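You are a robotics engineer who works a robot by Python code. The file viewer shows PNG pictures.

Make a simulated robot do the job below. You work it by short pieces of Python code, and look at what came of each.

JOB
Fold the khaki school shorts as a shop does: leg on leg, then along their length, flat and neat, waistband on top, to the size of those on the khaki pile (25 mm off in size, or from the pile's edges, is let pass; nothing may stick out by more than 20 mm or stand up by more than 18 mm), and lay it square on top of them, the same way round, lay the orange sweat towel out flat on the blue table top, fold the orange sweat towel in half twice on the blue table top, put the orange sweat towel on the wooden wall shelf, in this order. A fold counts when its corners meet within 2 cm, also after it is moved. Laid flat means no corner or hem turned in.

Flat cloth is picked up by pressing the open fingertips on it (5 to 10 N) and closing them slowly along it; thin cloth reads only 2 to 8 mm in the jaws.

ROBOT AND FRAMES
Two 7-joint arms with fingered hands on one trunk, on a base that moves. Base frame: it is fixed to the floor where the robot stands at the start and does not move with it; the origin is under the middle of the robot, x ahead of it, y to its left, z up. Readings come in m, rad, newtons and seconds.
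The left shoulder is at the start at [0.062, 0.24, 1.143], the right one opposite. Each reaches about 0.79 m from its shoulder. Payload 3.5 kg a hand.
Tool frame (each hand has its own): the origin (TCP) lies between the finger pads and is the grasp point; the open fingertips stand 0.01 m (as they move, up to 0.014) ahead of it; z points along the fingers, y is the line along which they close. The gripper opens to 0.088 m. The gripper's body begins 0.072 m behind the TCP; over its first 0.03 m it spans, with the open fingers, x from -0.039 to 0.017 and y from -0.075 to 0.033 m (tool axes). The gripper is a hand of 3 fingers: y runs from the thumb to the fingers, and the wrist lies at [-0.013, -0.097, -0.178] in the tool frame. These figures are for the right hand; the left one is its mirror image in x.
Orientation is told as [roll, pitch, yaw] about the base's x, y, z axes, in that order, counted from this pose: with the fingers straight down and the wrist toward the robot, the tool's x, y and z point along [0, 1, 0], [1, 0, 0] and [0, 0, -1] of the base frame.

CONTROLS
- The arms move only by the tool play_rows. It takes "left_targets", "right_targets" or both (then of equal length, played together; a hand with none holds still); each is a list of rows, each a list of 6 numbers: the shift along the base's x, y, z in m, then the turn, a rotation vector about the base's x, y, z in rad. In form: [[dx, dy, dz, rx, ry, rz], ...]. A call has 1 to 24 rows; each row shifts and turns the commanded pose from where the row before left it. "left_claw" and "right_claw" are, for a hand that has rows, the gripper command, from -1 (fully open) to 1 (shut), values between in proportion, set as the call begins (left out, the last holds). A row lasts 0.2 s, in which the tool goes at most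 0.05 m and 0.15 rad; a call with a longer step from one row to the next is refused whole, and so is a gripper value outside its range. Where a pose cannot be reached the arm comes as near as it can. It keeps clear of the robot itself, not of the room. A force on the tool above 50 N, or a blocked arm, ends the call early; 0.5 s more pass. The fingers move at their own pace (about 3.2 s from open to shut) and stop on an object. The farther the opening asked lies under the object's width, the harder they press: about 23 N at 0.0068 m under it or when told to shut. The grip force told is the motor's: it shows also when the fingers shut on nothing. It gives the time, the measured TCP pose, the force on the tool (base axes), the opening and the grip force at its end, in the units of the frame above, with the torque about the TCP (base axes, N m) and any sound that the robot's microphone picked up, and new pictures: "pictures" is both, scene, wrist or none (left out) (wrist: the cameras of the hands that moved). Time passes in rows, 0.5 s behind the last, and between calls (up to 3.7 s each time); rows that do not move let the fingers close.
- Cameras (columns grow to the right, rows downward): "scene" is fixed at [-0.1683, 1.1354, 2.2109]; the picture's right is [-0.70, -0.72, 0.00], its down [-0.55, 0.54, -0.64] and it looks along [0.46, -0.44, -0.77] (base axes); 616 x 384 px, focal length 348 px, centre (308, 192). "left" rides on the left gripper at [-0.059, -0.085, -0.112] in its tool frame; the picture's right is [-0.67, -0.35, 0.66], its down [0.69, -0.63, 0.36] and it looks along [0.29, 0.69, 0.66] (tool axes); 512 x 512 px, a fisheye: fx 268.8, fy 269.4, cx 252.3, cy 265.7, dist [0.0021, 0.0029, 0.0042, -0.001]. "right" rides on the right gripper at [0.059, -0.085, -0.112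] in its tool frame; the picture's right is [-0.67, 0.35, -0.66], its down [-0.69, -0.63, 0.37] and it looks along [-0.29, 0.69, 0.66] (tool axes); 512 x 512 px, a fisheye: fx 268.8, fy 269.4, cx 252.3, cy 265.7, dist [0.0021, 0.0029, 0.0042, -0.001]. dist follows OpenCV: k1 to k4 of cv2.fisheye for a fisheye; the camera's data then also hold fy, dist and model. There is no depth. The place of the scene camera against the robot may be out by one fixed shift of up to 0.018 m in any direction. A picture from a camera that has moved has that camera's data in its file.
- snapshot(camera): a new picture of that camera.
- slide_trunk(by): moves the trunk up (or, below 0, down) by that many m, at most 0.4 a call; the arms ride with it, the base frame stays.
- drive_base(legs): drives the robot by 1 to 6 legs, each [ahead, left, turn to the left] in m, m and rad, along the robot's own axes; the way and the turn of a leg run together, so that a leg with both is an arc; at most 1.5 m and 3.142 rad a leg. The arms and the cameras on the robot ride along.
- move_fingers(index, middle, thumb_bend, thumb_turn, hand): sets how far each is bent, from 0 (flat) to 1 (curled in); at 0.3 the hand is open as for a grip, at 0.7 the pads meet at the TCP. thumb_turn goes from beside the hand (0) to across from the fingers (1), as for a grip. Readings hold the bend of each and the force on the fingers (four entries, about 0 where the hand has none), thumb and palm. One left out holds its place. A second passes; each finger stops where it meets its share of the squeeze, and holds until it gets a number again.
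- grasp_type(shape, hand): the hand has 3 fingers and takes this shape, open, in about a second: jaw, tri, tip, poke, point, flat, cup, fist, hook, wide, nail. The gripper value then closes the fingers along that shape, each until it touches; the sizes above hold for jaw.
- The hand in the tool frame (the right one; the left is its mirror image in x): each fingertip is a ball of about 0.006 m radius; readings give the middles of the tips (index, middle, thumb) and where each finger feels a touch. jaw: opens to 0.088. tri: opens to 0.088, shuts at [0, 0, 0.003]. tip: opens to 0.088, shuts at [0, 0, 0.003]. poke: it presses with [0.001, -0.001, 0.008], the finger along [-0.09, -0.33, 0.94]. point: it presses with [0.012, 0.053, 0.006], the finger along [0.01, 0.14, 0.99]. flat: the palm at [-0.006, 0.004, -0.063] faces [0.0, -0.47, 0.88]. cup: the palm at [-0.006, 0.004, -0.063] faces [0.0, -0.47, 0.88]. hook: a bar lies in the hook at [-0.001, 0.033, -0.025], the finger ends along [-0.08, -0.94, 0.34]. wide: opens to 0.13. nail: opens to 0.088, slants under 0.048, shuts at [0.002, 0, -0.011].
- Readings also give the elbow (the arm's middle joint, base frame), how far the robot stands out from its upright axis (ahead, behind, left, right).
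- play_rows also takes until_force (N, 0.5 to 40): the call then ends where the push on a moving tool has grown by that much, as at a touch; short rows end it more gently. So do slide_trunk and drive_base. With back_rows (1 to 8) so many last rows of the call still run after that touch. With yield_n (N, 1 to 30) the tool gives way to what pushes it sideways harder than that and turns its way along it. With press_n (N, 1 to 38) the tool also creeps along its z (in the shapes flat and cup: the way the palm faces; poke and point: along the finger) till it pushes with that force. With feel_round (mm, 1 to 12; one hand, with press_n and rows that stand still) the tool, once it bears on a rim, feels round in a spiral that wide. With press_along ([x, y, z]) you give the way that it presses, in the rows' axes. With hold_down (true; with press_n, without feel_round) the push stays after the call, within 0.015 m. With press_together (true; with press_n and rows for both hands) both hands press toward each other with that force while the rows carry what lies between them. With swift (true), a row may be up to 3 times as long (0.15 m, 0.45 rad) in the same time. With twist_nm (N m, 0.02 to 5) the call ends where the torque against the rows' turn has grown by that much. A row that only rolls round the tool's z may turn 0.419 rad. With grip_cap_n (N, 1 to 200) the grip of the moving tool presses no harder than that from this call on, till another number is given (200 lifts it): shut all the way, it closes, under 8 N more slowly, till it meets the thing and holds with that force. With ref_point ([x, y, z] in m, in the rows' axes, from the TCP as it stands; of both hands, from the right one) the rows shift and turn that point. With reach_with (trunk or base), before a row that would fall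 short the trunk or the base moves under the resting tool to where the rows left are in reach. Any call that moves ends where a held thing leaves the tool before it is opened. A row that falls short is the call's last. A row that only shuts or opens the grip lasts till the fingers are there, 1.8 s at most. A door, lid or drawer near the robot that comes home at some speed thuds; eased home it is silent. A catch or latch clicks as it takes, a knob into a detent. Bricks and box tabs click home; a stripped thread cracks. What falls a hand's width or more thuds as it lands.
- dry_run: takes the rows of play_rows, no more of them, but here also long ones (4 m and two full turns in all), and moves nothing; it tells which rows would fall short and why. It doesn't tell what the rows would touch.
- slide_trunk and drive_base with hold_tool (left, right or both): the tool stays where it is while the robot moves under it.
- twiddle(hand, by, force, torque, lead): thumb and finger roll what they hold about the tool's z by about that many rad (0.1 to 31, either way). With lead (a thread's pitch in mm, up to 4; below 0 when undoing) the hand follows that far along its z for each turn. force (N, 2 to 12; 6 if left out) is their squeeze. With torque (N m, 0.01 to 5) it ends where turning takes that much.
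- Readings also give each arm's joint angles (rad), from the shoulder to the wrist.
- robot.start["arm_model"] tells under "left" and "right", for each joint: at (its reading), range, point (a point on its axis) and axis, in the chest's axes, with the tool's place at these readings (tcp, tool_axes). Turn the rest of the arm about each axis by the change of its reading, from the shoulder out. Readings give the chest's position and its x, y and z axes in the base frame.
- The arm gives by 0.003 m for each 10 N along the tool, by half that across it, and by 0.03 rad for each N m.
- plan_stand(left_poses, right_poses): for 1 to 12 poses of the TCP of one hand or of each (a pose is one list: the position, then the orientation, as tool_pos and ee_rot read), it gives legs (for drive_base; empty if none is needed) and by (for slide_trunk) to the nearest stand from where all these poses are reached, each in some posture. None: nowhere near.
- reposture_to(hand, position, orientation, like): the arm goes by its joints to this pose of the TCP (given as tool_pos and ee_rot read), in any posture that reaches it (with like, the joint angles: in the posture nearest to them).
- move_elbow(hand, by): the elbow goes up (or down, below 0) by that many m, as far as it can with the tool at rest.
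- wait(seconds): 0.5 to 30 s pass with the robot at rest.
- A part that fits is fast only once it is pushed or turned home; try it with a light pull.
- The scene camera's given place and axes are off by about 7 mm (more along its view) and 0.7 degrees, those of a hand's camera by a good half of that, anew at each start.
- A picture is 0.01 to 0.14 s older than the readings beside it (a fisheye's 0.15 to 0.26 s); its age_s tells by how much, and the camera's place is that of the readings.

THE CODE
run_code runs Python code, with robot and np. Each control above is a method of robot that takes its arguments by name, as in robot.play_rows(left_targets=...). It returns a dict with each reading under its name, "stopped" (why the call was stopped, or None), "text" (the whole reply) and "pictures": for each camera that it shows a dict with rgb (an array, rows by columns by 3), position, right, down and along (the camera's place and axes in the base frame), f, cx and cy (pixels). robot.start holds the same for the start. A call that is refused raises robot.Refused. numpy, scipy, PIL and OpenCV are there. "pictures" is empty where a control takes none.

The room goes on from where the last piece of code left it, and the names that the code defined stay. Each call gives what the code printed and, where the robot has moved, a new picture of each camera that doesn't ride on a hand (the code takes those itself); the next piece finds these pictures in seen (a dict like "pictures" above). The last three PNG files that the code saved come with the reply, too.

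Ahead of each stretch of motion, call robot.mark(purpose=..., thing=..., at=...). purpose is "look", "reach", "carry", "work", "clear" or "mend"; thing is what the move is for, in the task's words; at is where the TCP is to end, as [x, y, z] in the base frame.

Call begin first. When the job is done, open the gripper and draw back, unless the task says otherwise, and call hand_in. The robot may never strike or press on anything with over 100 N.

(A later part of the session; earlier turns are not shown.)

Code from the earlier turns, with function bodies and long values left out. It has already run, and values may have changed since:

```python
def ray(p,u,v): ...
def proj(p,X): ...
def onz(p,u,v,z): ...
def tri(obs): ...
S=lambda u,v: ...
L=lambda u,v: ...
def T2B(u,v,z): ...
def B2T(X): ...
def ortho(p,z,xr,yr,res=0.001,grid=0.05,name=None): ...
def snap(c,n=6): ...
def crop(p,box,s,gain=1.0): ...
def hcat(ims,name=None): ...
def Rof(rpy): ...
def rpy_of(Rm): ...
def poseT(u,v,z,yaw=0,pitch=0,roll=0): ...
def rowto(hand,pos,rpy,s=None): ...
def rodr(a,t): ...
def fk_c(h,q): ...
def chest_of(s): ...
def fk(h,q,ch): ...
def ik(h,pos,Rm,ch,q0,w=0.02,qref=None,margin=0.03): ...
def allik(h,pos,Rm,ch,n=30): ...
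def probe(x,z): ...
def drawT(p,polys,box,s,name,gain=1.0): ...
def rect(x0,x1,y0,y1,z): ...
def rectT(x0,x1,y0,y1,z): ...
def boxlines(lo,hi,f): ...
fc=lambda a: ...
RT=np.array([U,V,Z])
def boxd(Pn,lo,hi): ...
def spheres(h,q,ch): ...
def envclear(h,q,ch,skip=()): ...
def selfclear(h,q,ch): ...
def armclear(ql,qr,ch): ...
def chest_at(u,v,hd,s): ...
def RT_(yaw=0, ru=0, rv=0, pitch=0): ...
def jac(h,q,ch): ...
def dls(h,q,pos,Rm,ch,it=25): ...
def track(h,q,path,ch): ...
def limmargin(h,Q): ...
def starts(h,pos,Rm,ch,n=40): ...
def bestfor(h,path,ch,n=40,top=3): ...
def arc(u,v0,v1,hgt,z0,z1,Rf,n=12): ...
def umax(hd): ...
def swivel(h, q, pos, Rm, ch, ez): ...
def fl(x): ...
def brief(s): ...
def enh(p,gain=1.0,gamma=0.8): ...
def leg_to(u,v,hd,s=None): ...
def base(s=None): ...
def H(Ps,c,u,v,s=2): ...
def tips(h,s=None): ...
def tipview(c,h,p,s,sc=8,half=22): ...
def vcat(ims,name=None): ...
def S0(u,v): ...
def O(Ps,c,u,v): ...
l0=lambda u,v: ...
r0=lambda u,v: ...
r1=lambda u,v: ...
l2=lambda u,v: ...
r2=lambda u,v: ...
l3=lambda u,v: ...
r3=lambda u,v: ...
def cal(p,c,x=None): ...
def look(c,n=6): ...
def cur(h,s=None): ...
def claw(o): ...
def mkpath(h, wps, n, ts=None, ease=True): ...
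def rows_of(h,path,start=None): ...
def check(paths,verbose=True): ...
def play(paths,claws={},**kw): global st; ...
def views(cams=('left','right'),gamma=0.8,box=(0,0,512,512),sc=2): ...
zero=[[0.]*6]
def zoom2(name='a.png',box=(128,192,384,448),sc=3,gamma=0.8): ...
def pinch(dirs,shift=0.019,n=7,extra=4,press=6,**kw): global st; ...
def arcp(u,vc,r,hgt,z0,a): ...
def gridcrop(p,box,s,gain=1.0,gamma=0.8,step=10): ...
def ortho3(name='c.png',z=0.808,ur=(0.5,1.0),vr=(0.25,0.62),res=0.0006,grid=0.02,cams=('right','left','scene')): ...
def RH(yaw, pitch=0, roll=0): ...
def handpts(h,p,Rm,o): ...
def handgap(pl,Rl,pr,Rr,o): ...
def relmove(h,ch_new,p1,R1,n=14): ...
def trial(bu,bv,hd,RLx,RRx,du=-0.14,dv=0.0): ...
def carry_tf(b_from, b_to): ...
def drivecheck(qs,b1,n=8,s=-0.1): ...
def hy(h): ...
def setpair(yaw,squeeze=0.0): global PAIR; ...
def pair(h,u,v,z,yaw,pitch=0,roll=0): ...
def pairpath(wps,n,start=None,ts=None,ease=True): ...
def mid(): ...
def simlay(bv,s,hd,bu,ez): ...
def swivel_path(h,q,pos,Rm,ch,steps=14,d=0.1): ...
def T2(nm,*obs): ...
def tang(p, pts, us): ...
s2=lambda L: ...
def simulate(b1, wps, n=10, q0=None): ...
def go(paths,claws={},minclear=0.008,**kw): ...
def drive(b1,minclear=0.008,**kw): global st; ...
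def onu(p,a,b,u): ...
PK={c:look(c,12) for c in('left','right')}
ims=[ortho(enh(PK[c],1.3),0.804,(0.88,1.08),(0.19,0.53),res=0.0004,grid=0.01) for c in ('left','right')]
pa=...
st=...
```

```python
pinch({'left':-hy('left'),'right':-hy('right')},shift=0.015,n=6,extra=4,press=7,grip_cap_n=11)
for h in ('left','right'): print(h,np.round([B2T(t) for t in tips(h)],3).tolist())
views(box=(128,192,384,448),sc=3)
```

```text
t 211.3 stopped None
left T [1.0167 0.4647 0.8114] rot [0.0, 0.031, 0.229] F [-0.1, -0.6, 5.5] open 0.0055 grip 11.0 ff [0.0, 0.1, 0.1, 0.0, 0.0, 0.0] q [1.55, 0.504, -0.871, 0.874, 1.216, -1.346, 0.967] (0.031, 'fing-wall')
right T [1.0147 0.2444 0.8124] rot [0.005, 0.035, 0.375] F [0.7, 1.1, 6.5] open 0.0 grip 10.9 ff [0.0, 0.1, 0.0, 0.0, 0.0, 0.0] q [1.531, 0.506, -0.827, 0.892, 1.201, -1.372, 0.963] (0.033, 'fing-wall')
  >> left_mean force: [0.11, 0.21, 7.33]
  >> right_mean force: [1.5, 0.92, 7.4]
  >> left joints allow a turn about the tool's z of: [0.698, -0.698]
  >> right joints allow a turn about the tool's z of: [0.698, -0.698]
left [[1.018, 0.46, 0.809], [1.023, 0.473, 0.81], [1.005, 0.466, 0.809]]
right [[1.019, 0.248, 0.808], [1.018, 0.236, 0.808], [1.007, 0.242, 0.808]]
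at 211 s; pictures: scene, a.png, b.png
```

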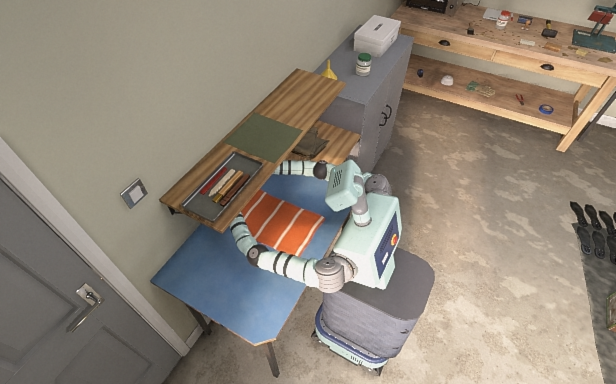

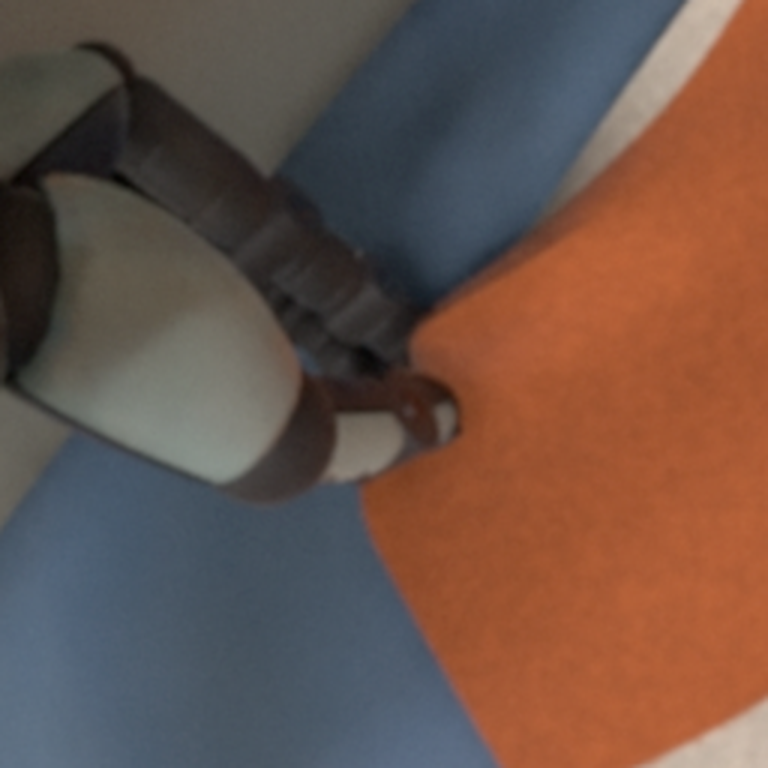

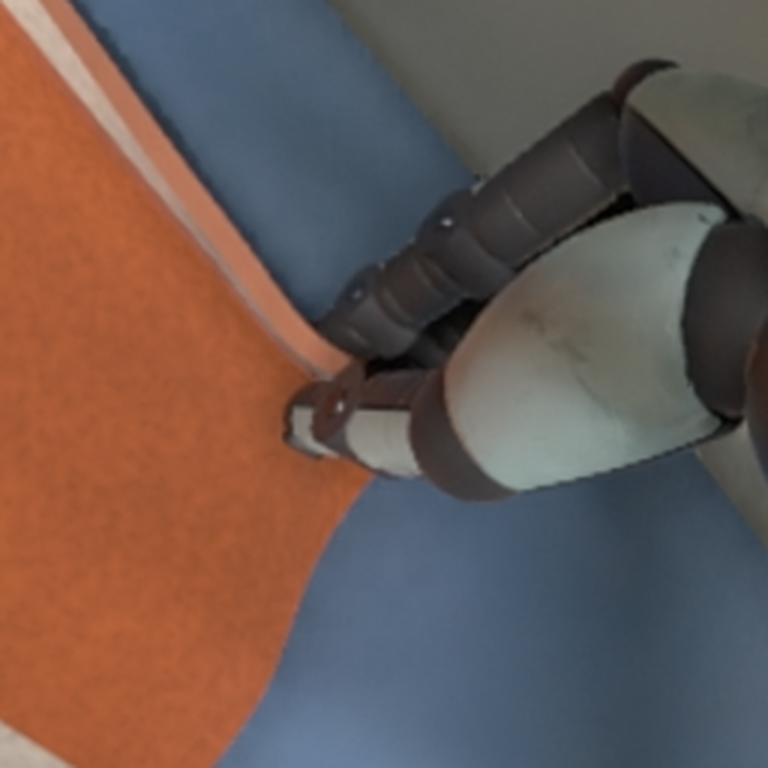

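```python
robot.mark(purpose='work',thing='orange sweat towel',at=fl(T2B(0.628,0.466,0.836)))
pa={h:mkpath(h,[(T2B(0.99,v,0.845),RH(y,-7,0)),(T2B(0.935,v,0.895),RH(y,-22,0)),(T2B(0.885,v,0.922),RH(y,-30,0))],9) for h,v,y in (('left',0.4655,-4),('right',0.243,4))}
go(pa); views()
print(simulate((0.12,0.357,0),{h:[(T2B(0.68,v,0.875),RH(y,-22,0)),(T2B(0.628,v,0.836),RH(y,-15,0)),(T2B(0.59,v,0.84),RH(y,-12,0))] for h,v,y in (('left',0.466,-4),('right',0.241,4))}) is None)
```

```text
left ikerr 0.0000 (0.021, 'wrist-shelf') (0.162, 'upper-trunk') lim 0.44 maxstep 0.024 0.086 qend [ 1.28  0.9  -0.82  2.07  0.81 -1.69  1.71] elbow [0.622 0.753 0.956]
right ikerr 0.0000 (0.021, 'wrist-shelf') (0.165, 'upper-trunk') lim 0.45 maxstep 0.024 0.085 qend [ 1.25  0.88 -0.78  2.07  0.8  -1.7   1.67] elbow [ 0.619 -0.04   0.946]
arms (0.061, 'Lcam-Rcam')
dry: ['every row is in reach']
t 213.6 stopped None
left T [0.8847 0.4658 0.9201] rot [-0.005, -0.524, 0.241] F [3.1, -3.0, -2.2] open 0.002 grip 11.0 ff [0.0, 0.0, 0.1, 0.1, 0.0, 0.0] q [1.272, 0.888, -0.81, 2.079, 0.805, -1.71, 1.719] (0.046, 'wrist-shelf')
right T [0.8851 0.2423 0.919 ] rot [0.004, -0.525, 0.37] F [-0.9, 4.8, 1.1] open 0.0 grip 10.8 ff [0.1, 0.0, 0.0, 0.0, 0.0, 0.0] q [1.23, 0.873, -0.759, 2.079, 0.789, -1.702, 1.667] (0.047, 'wrist-shelf')
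  >> left joints allow a turn about the tool's z of: [5.236, -1.745]
  >> right joints allow a turn about the tool's z of: [1.745, -5.236]
left start [0.741 0.465 0.922] ikerr 0.0002 (0.052, 'fore-table') (0.101, 'wrist-trunk') lim 0.05 qend [ 1.1   0.88 -0.85  2.46  1.21 -2.23  2.13] elbow [0.453 0.763 0.912]
right start [0.743 0.242 0.921] ikerr 0.0002 (0.043, 'fore-table') (0.103, 'wrist-trunk') lim 0.05 qend [ 1.05  0.86 -0.79  2.47  1.21 -2.26  2.09] elbow [ 0.447 -0.051  0.897]
arms (0.067, 'Lcam-Rcam')
False
at 214 s; pictures: scene, a.png, b.png
```

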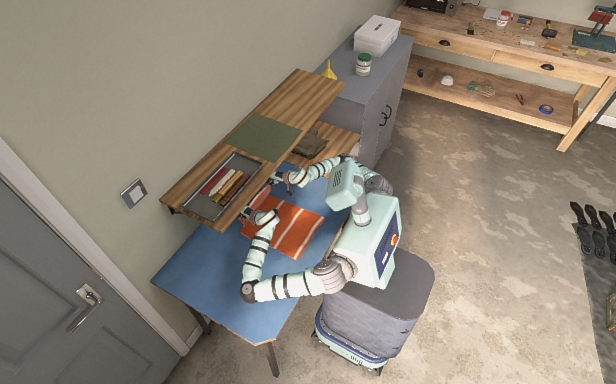

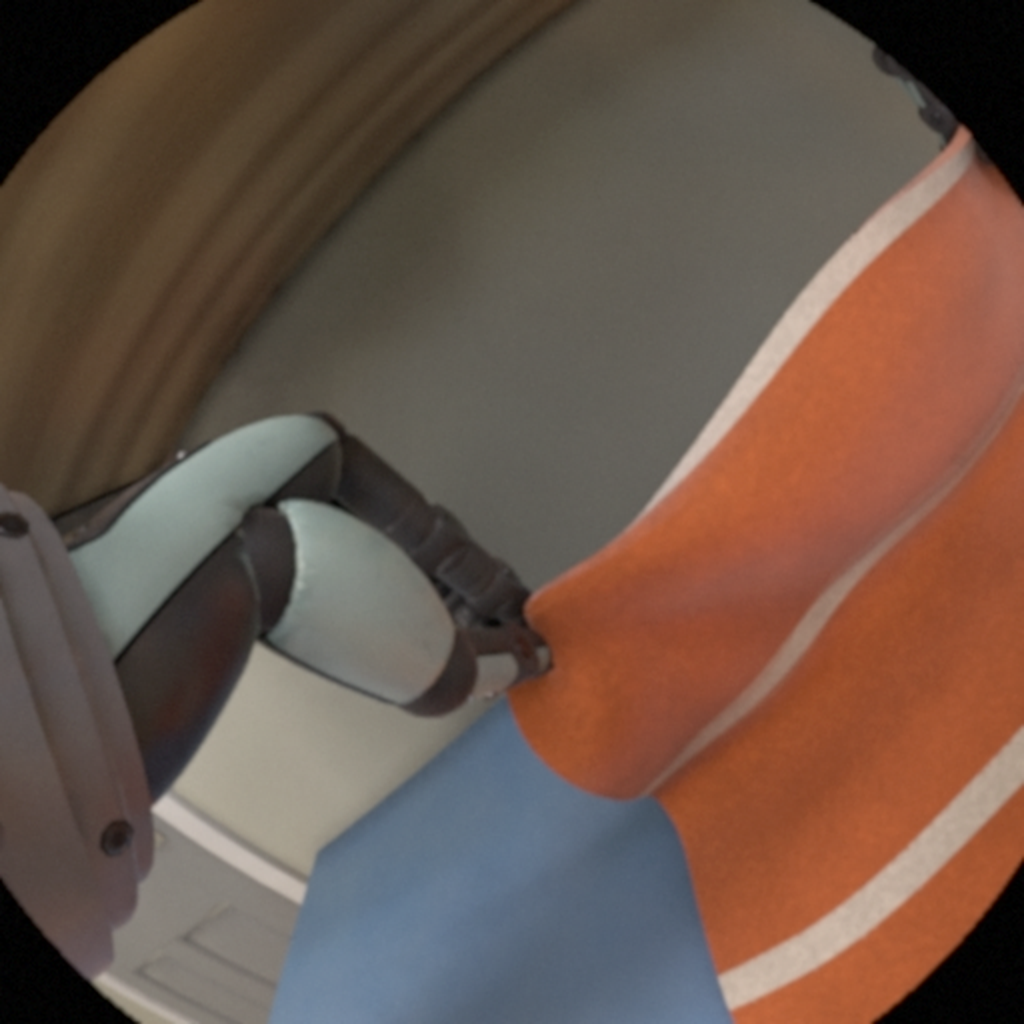

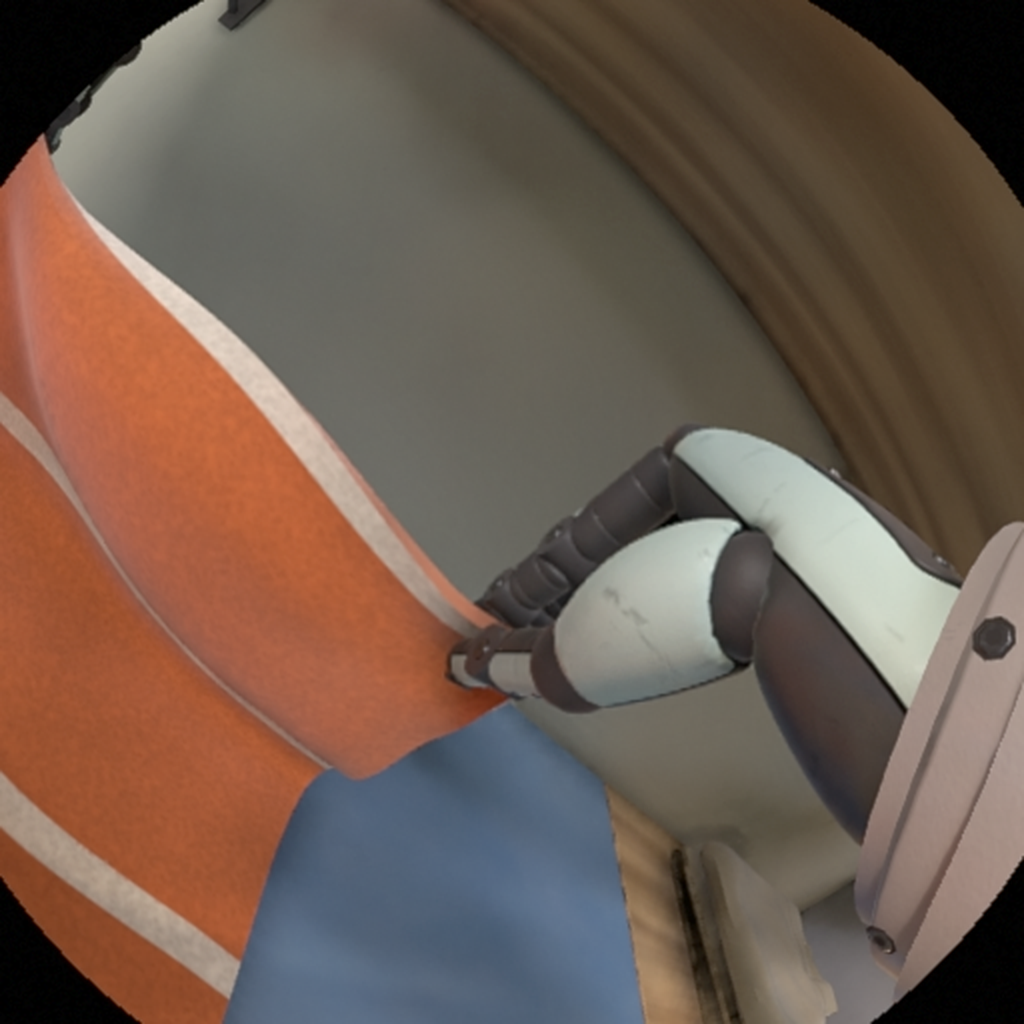

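```python
st=robot.drive_base(legs=[leg_to(0.18,0.357,0)],hold_tool='both'); brief(st); print(base())
if st['stopped'] is None and drive((0.04,0.357,0)):
    pa={h:mkpath(h,[(T2B(0.69,v,0.888),RH(y,-22,0)),(T2B(0.655,v,0.86),RH(y,-16,0))],6) for h,v,y in (('left',0.466,-4),('right',0.242,4))}
    go(pa); views()
    ortho3('c.png',z=0.806,ur=(0.52,0.88),vr=(0.17,0.55),res=0.0006,grid=0.02)
```

```text
t 216.2 stopped None
left T [0.8842 0.4665 0.92  ] rot [-0.005, -0.522, 0.234] F [-0.2, -3.4, 0.8] open 0.002 grip 11.2 ff [0.0, 0.0, 0.0, 0.0, 0.0, 0.1] q [1.365, 0.812, -0.838, 1.73, 0.728, -1.414, 1.504] (0.046, 'wrist-shelf')
right T [0.8847 0.2439 0.9182] rot [0.002, -0.524, 0.375] F [-1.2, 3.1, 0.9] open 0.0 grip 11.3 ff [0.0, 0.0, 0.0, 0.0, 0.0, 0.0] q [1.337, 0.808, -0.803, 1.733, 0.717, -1.415, 1.478] (0.047, 'wrist-shelf')
(np.float64(0.1786), np.float64(0.3604), np.float64(-0.04))
drive clear (0.046, 'wrist-shelf')
t 218.4 stopped None
left T [0.7462 0.4633 0.9195] rot [-0.005, -0.522, 0.236] F [-0.1, -1.6, 1.9] open 0.002 grip 11.5 ff [0.0, 0.1, 0.0, 0.0, 0.1, 0.0] q [1.365, 0.81, -0.838, 1.731, 0.728, -1.419, 1.506] (0.111, 'fore-table')
right T [0.7467 0.2408 0.9177] rot [0.002, -0.524, 0.374] F [-1.4, 2.6, 0.4] open 0.0 grip 10.6 ff [0.0, 0.1, 0.0, 0.1, 0.0, 0.1] q [1.335, 0.806, -0.803, 1.735, 0.717, -1.419, 1.48] (0.104, 'fore-table')
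(np.float64(0.0379), np.float64(0.3506), np.float64(0.13))
left ikerr 0.0003 (0.098, 'fore-table') (0.193, 'upper-trunk') lim 0.53 maxstep 0.023 0.052 qend [ 1.25  0.87 -0.84  1.98  0.99 -1.71  1.67] elbow [0.401 0.746 0.943]
right ikerr 0.0003 (0.091, 'fore-table') (0.196, 'upper-trunk') lim 0.53 maxstep 0.023 0.052 qend [ 1.23  0.84 -0.8   1.98  0.99 -1.74  1.65] elbow [ 0.402 -0.035  0.934]
arms (0.067, 'Lcam-Rcam')
dry: ['every row is in reach']
t 220.2 stopped None
left T [0.654  0.4654 0.8606] rot [-0.005, -0.281, 0.234] F [0.8, -1.9, 0.6] open 0.0023 grip 11.0 ff [0.1, 0.0, 0.1, 0.0, 0.0, 0.1] q [1.255, 0.864, -0.834, 1.995, 1.0, -1.723, 1.677] (0.099, 'fore-table')
right T [0.6549 0.2426 0.8608] rot [0.0, -0.281, 0.377] F [0.0, 3.4, 1.4] open 0.0 grip 10.2 ff [0.0, 0.0, 0.1, 0.1, 0.0, 0.1] q [1.229, 0.848, -0.799, 1.993, 0.995, -1.742, 1.653] (0.093, 'fore-table')
  >> left joints allow a turn about the tool's z of: [5.236, -0.873]
  >> right joints allow a turn about the tool's z of: [0.873, -5.236]
at 220 s; pictures: scene, a.png, b.png, c.png
```

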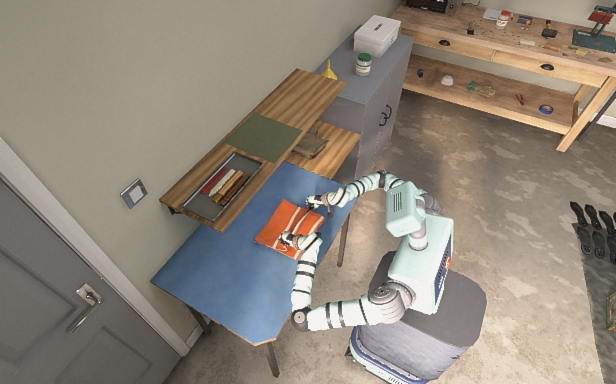

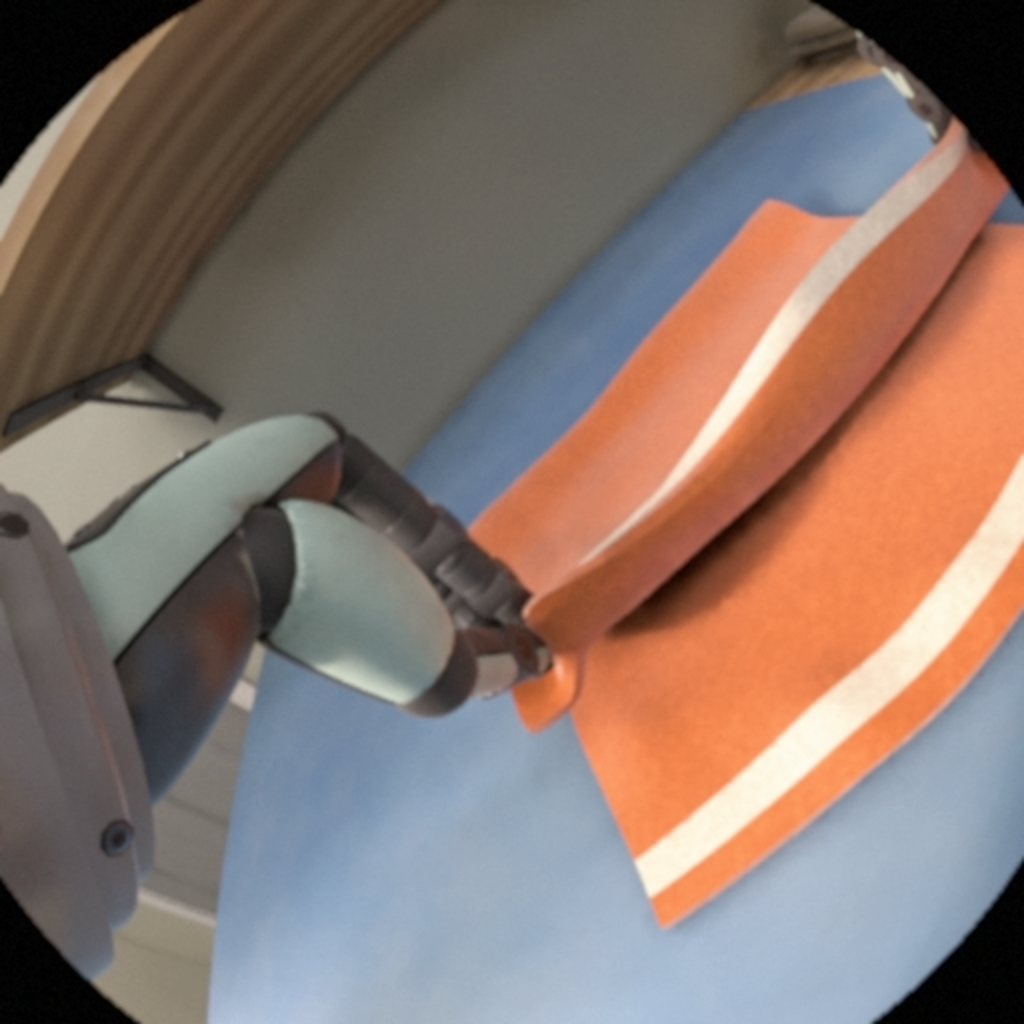

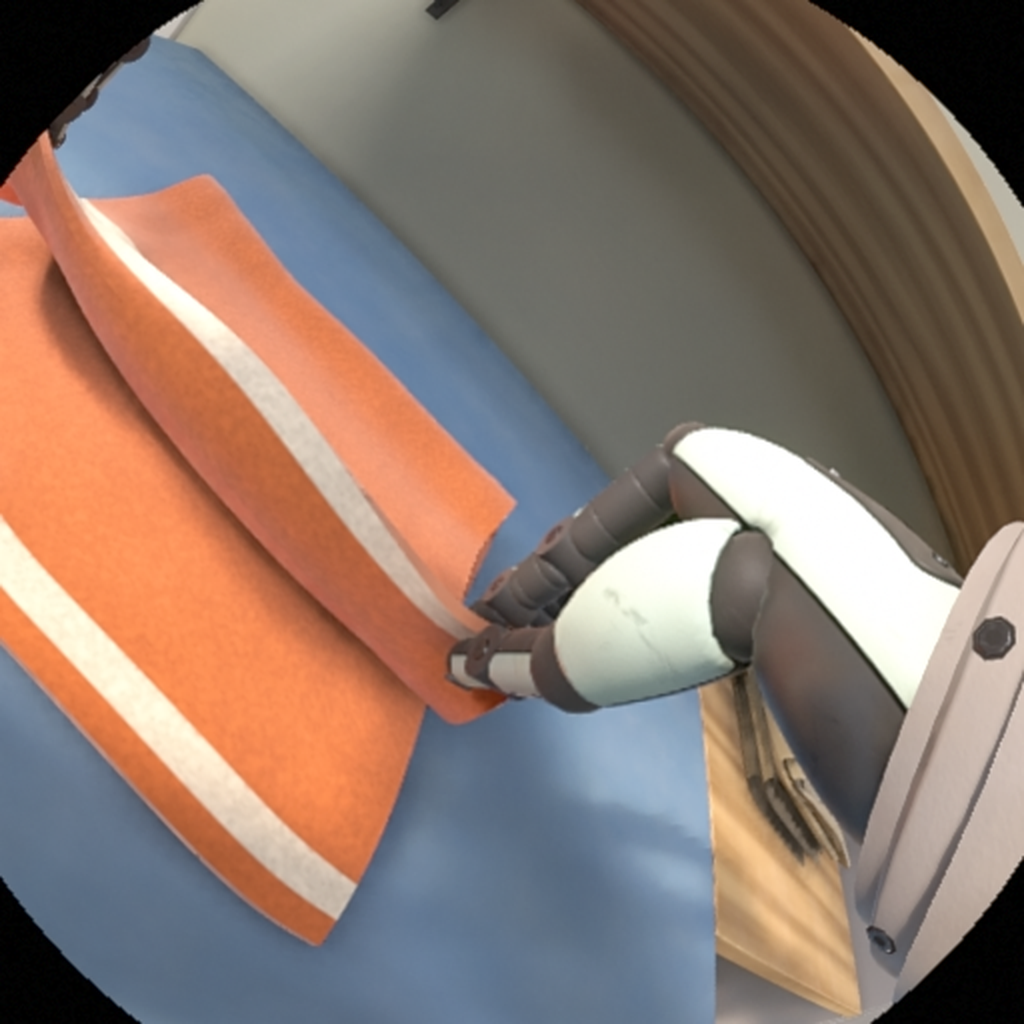

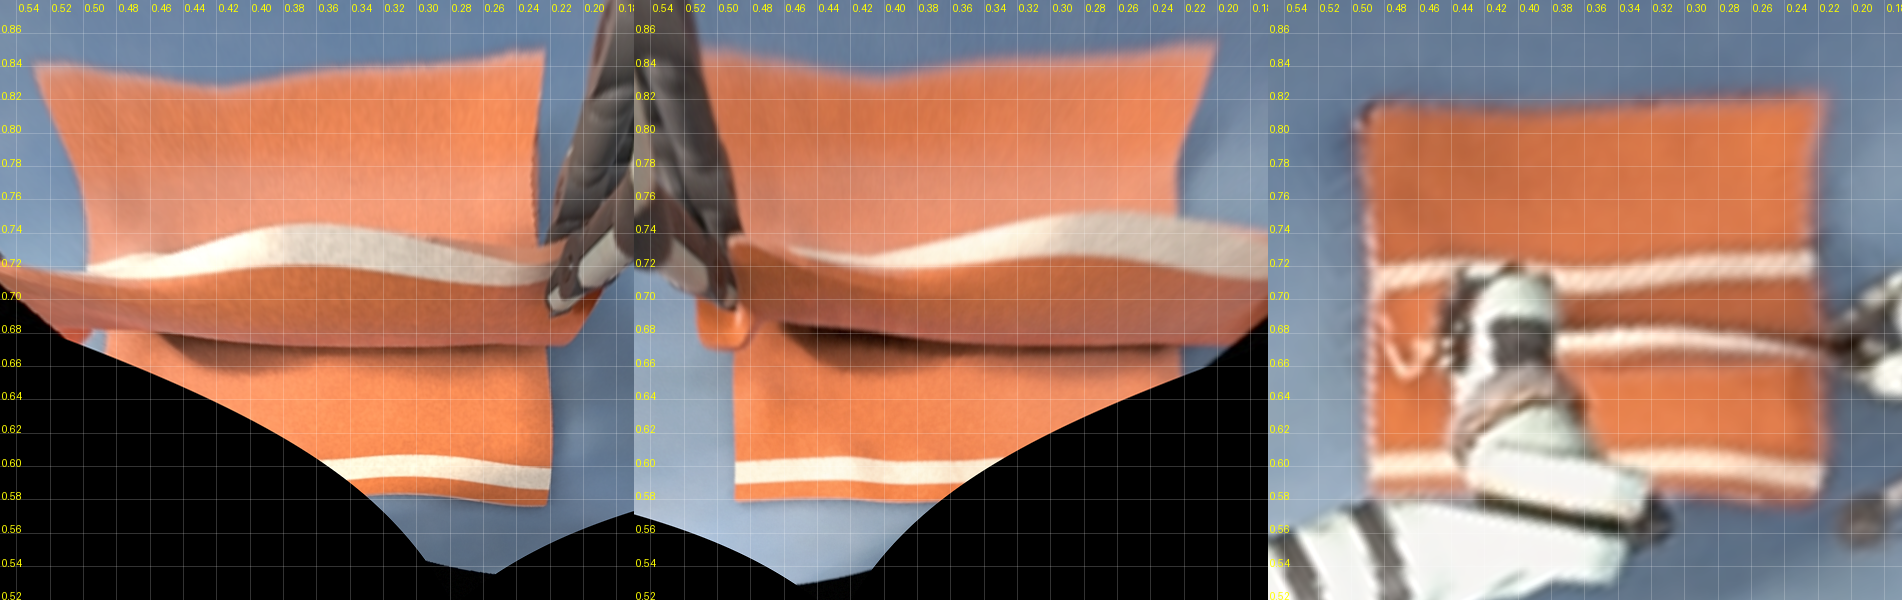

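```python
pa={'left':mkpath('left',[(T2B(0.638,0.467,0.845),RH(-4,-13,0)),(T2B(0.628,0.468,0.832),RH(-4,-10,0))],5),
    'right':mkpath('right',[(T2B(0.634,0.244,0.845),RH(4,-13,0)),(T2B(0.623,0.245,0.832),RH(4,-10,0))],5)}
go(pa); views()
ortho3('c.png',z=0.809,ur=(0.52,0.88),vr=(0.17,0.55),res=0.0006,grid=0.02)
```

```text
left ikerr 0.0001 (0.08, 'hand-table') (0.2, 'upper-trunk') lim 0.49 maxstep 0.010 0.027 qend [ 1.21  0.87 -0.85  2.02  1.08 -1.77  1.71] elbow [0.395 0.75  0.935]
right ikerr 0.0002 (0.08, 'hand-table') (0.201, 'upper-trunk') lim 0.48 maxstep 0.011 0.028 qend [ 1.19  0.84 -0.82  2.04  1.08 -1.83  1.72] elbow [ 0.397 -0.037  0.924]
arms (0.065, 'Lcam-Rcam')
dry: ['every row is in reach']
t 221.6 stopped None
left T [0.6284 0.4679 0.8317] rot [0.002, -0.173, 0.232] F [0.2, -1.5, 1.1] open 0.0023 grip 11.3 ff [0.1, 0.1, 0.1, 0.0, 0.0, 0.1] q [1.22, 0.867, -0.85, 2.025, 1.089, -1.782, 1.712] (0.083, 'hand-table')
right T [0.6227 0.2452 0.8324] rot [0.002, -0.173, 0.366] F [-1.7, 3.9, 0.6] open 0.0 grip 10.7 ff [0.0, 0.1, 0.0, 0.0, 0.0, 0.0] q [1.192, 0.838, -0.817, 2.044, 1.093, -1.843, 1.733] (0.082, 'hand-table')
  >> left joints allow a turn about the tool's z of: [5.236, -0.698]
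  >> right joints allow a turn about the tool's z of: [0.698, -5.236]
at 222 s; pictures: scene, a.png, b.png, c.png
```

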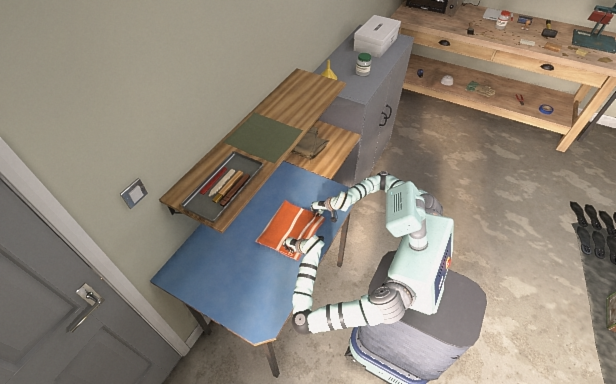

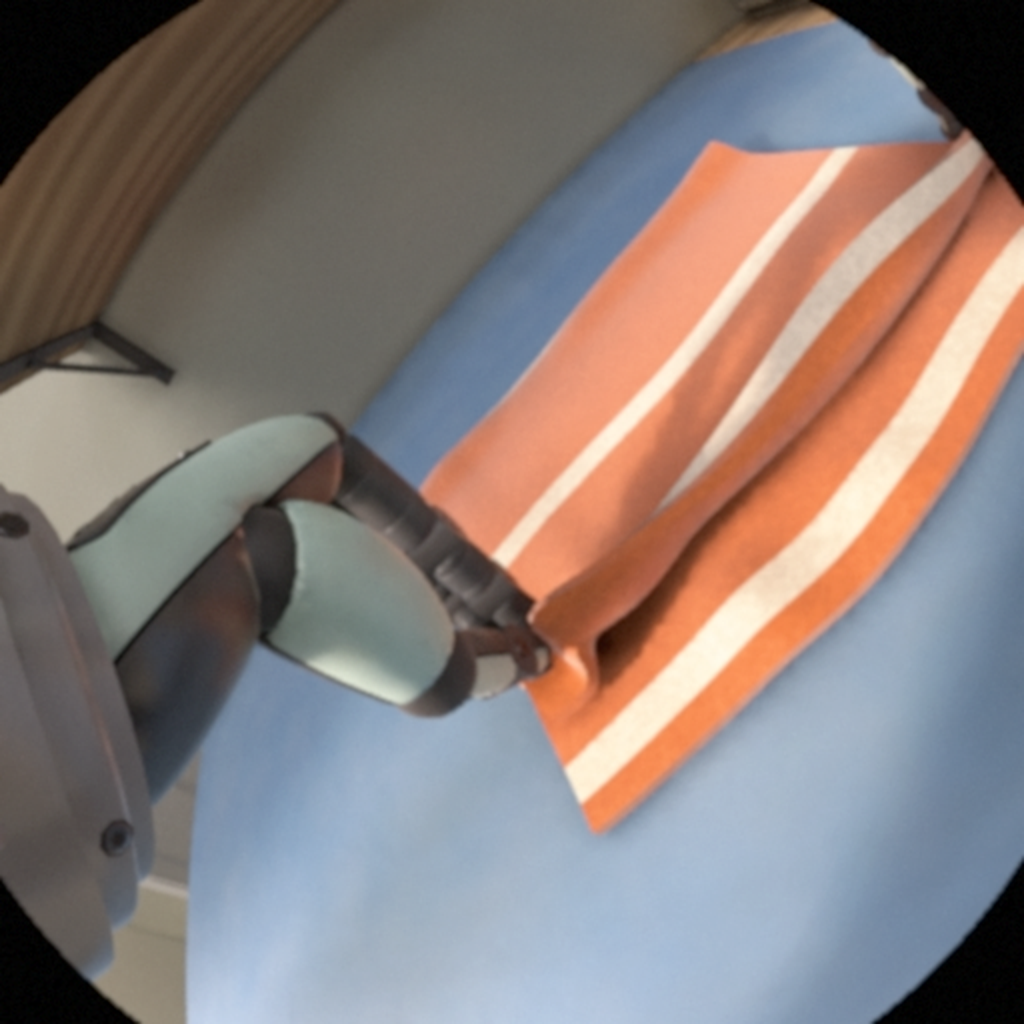

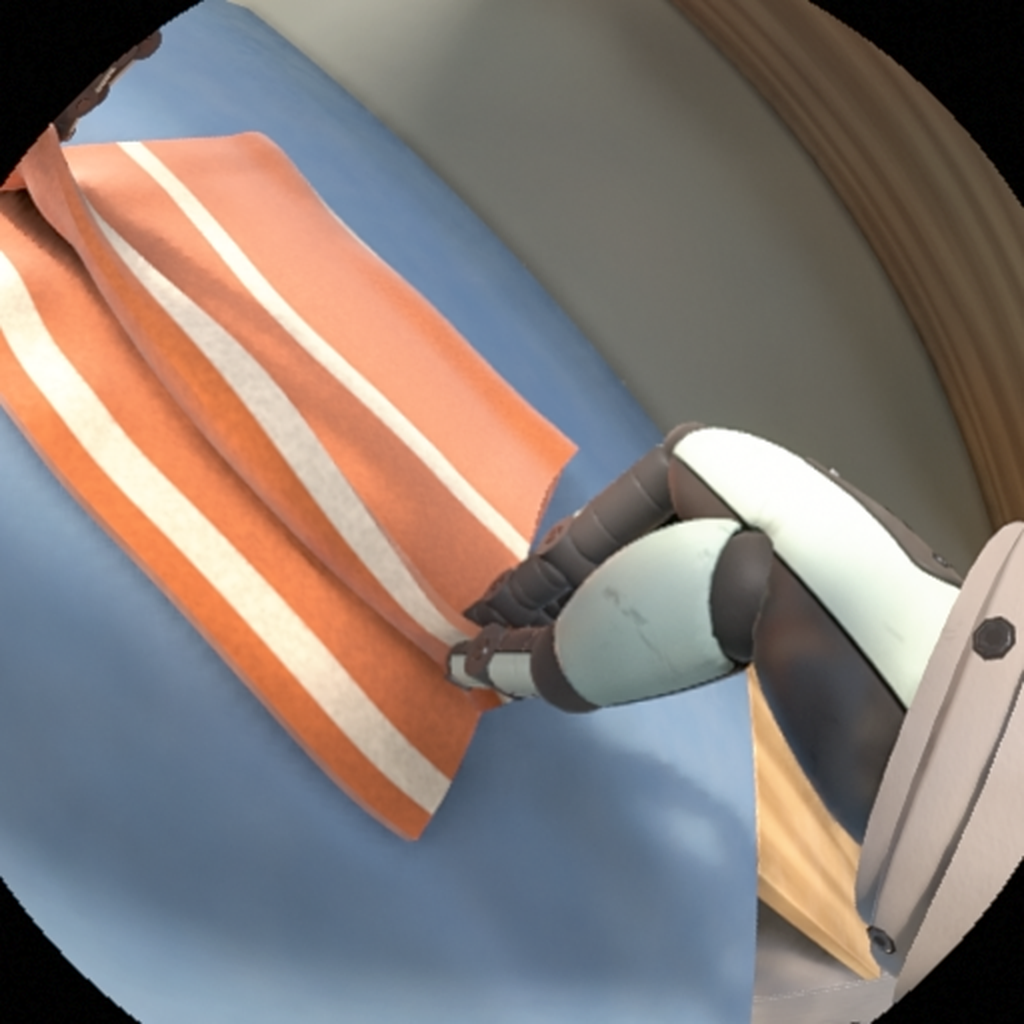

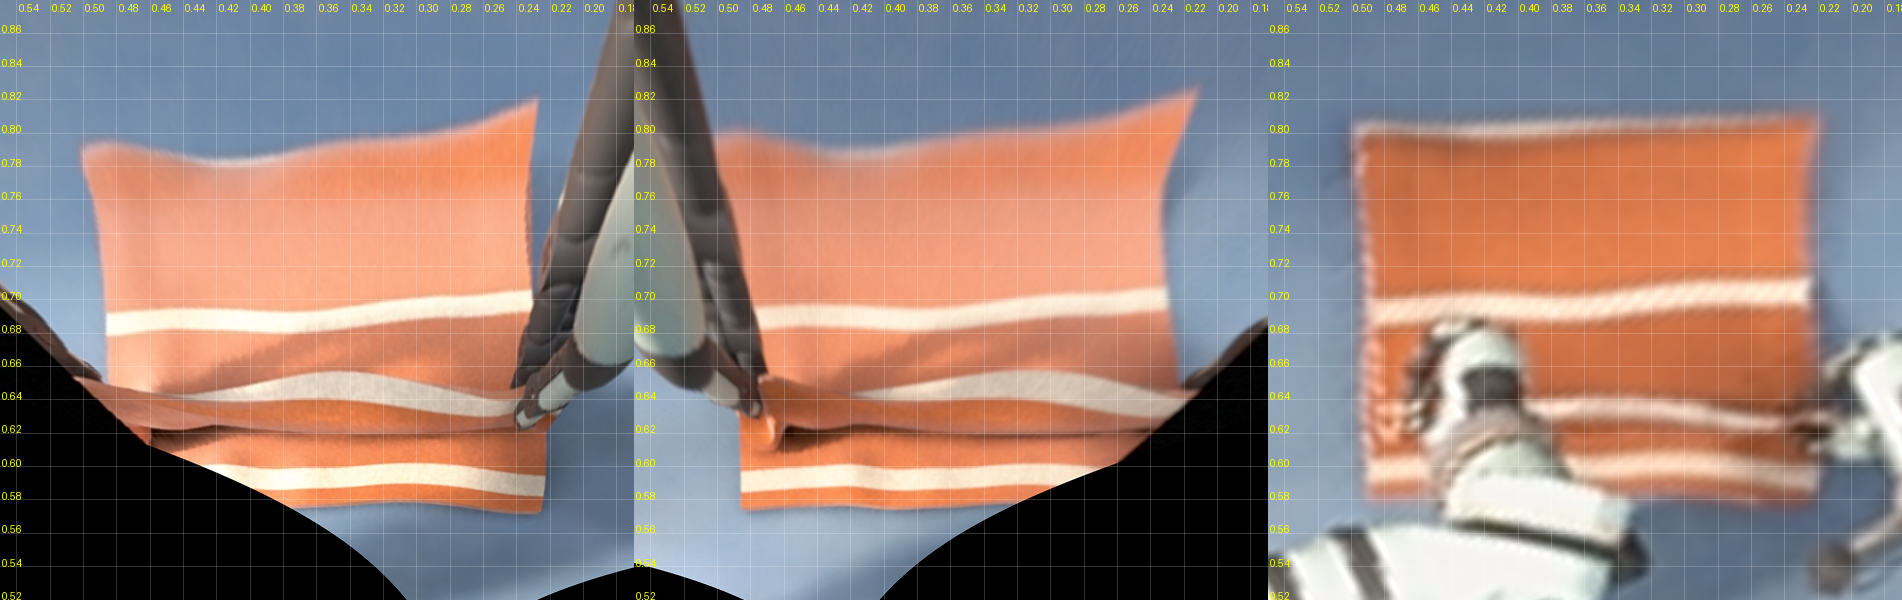

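```python
pa={'left':mkpath('left',[(T2B(0.628,0.468,0.831),RH(-4,-8,0))],2),'right':mkpath('right',[(T2B(0.612,0.245,0.831),RH(4,-8,0))],2)}
if go(pa):
    robot.mark(purpose='clear',thing='orange sweat towel',at=fl(T2B(0.595,0.468,0.86)))
    pa={h:[cur(h)]*2+mkpath(h,[(T2B(u-0.02,v,0.834),RH(y,-7,0)),(T2B(u-0.03,v,0.858),RH(y,-8,0))],8,ease=False) for h,u,v,y in (('left',0.628,0.468,-4),('right',0.614,0.245,4))}
    go(pa,{'left':0.05,'right':0.05}); views()
    ortho3('c.png',z=0.807,ur=(0.52,0.88),vr=(0.17,0.55),res=0.0006,grid=0.02)
```

```text
left ikerr 0.0001 (0.079, 'hand-table') (0.2, 'upper-trunk') lim 0.50 maxstep 0.000 0.017 qend [ 1.23  0.87 -0.85  2.    1.13 -1.78  1.7 ] elbow [0.397 0.748 0.937]
right ikerr 0.0001 (0.079, 'hand-table') (0.198, 'wrist-trunk') lim 0.46 maxstep 0.005 0.017 qend [ 1.19  0.84 -0.82  2.06  1.14 -1.87  1.75] elbow [ 0.396 -0.038  0.925]
arms (0.064, 'Lcam-Rcam')
dry: ['every row is in reach']
t 222.4 stopped None
left T [0.6279 0.4677 0.8318] rot [-0.002, -0.145, 0.234] F [1.3, -2.6, 0.0] open 0.0023 grip 10.6 ff [0.0, 0.0, 0.1, 0.0, 0.1, 0.0] q [1.23, 0.866, -0.846, 2.011, 1.131, -1.792, 1.709] (0.083, 'hand-table')
right T [0.6118 0.2449 0.831 ] rot [-0.003, -0.14, 0.374] F [-0.1, 5.2, 0.5] open 0.0 grip 11.1 ff [0.0, 0.0, 0.0, 0.0, 0.0, 0.0] q [1.192, 0.845, -0.815, 2.068, 1.145, -1.88, 1.754] (0.082, 'hand-table')
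  >> left joints allow a turn about the tool's z of: [5.236, -0.698]
  >> right joints allow a turn about the tool's z of: [0.698, -5.411]
left ikerr 0.0002 (0.08, 'hand-table') (0.179, 'wrist-trunk') lim 0.38 maxstep 0.008 0.006 qend [ 1.26  0.91 -0.83  2.13  1.25 -1.92  1.82] elbow [0.397 0.756 0.952]
right ikerr 0.0002 (0.079, 'hand-table') (0.165, 'wrist-trunk') lim 0.33 maxstep 0.007 0.005 qend [ 1.23  0.87 -0.8   2.18  1.27 -2.02  1.88] elbow [ 0.398 -0.044  0.939]
arms (0.065, 'Lcam-Rcam')
dry: ['every row is in reach']
t 226.7 stopped None
left T [0.6003 0.4685 0.8567] rot [0.004, -0.129, 0.232] F [0.7, -0.8, 0.3] open 0.0499 grip 0.1 ff [0.0, 0.1, 0.1, 0.0, 0.0, 0.0] q [1.265, 0.906, -0.829, 2.122, 1.267, -1.929, 1.819] (0.107, 'hand-table')
right T [0.5851 0.2442 0.8564] rot [-0.003, -0.138, 0.374] F [-0.4, -0.6, -0.1] open 0.0487 grip 0.1 ff [0.0, 0.0, 0.1, 0.0, 0.0, 0.0] q [1.227, 0.881, -0.798, 2.182, 1.278, -2.018, 1.876] (0.1, 'fore-table')
  >> left joints allow a turn about the tool's z of: [2.793, -0.698]
  >> right joints allow a turn about the tool's z of: [0.524, -2.967]
at 227 s; pictures: scene, a.png, b.png, c.png
```

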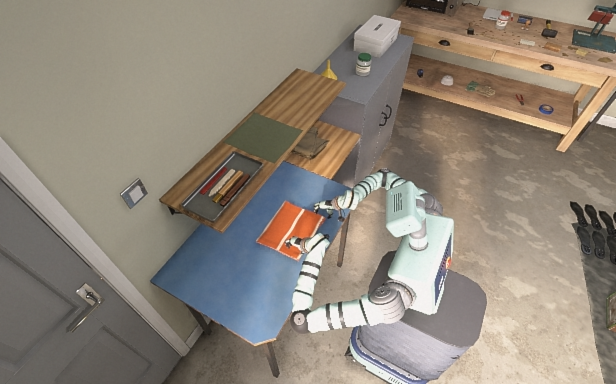

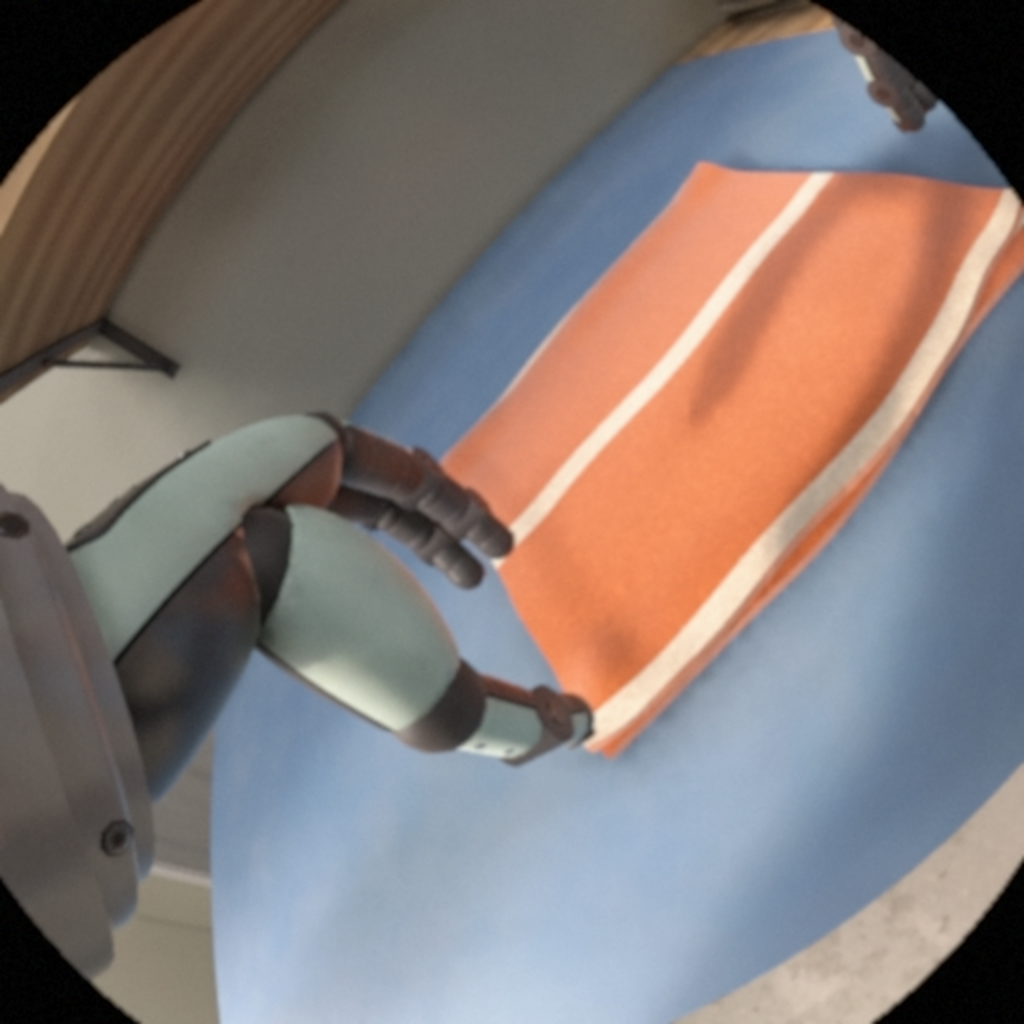

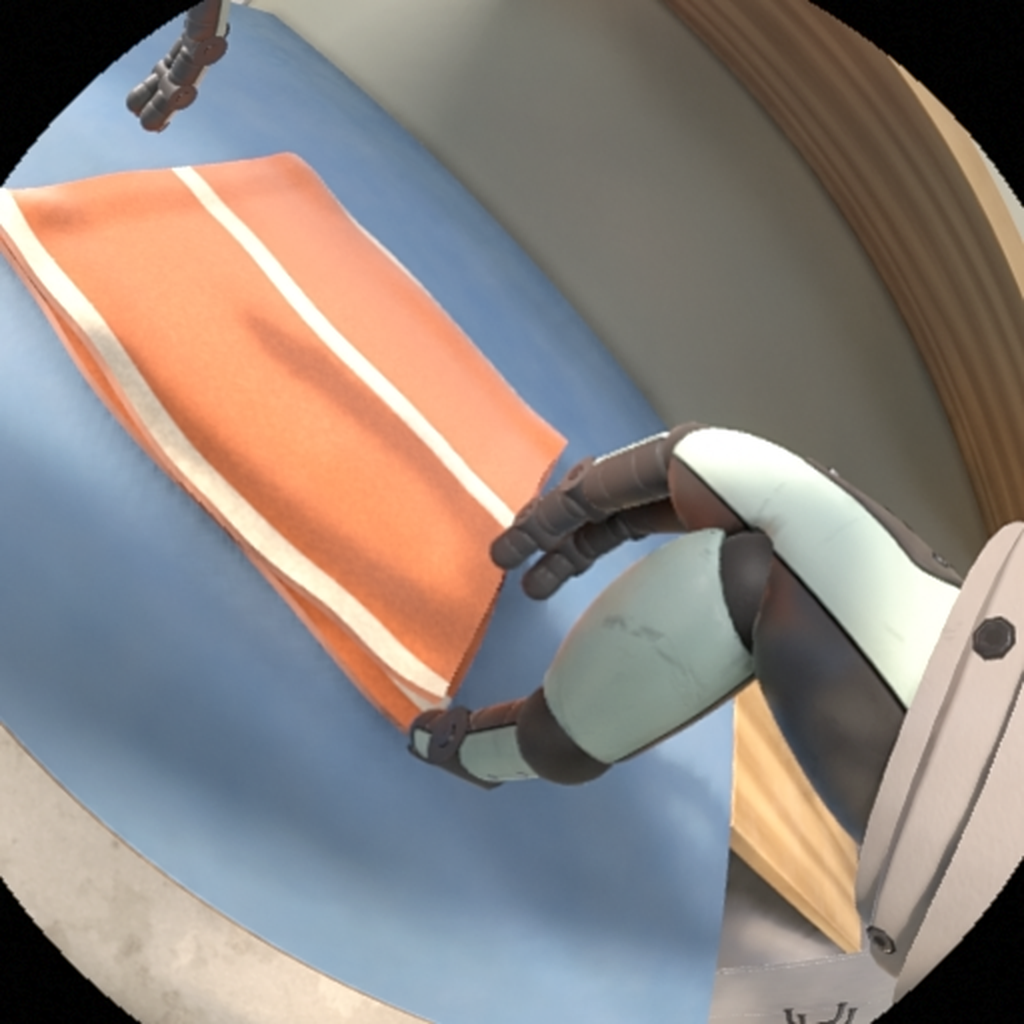

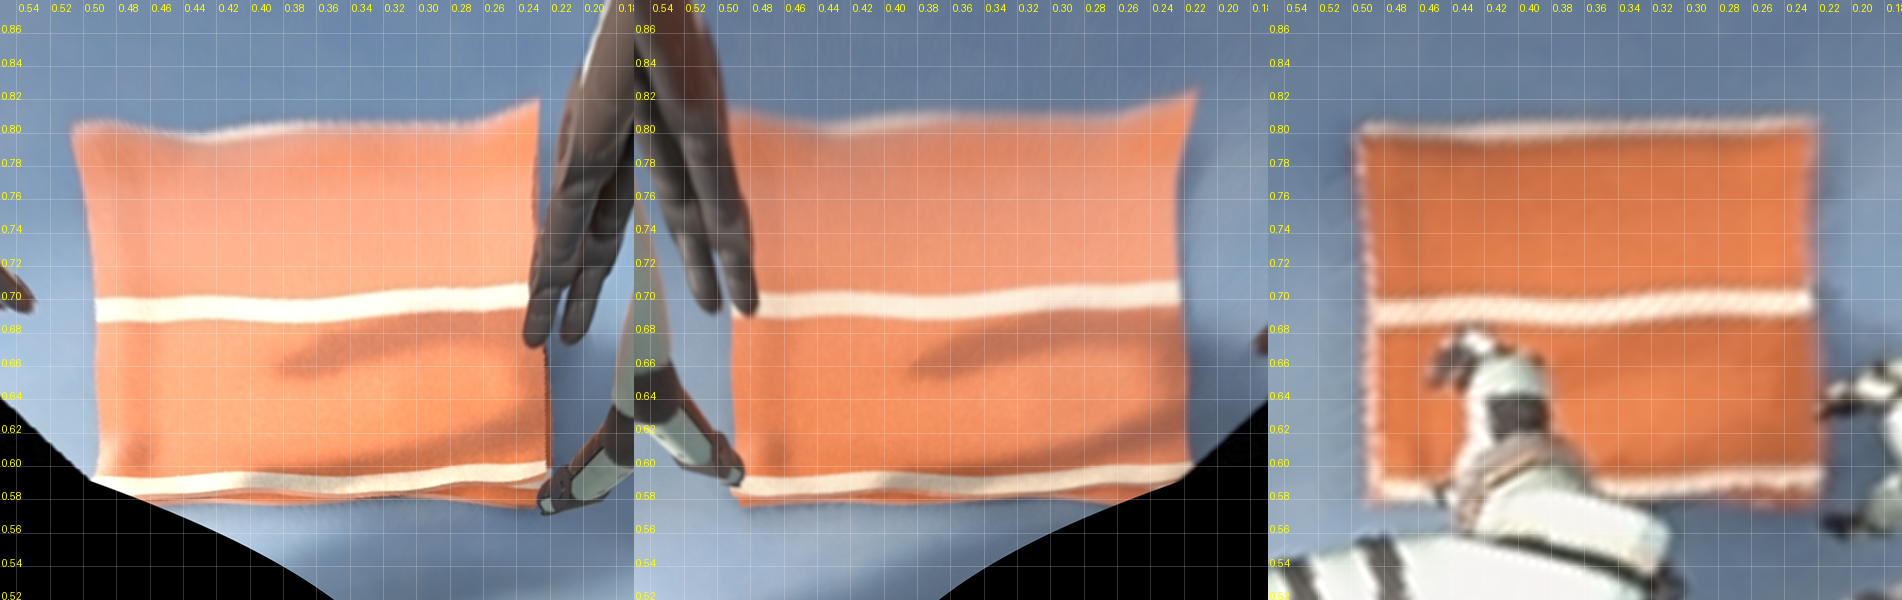

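```python
PL={c:look(c,12) for c in('left','right')}; PL['scene']=look('scene',24)
hcat([gridcrop(PL['left'],(470,75,512,145),12,gain=0.95,gamma=1.1),gridcrop(PL['right'],(170,310,250,380),12,gain=0.95,gamma=1.1)],'a.png')
hcat([gridcrop(PL['left'],(270,330,340,390),12,gain=0.95,gamma=1.1),gridcrop(PL['right'],(0,75,50,135),12,gain=0.95,gamma=1.1)],'b.png')
gridcrop(PL['scene'],(250,192,335,268),13,gain=1.0,gamma=1.0).save('c.png')
```

```text
at 227 s; pictures: a.png, b.png, c.png
```

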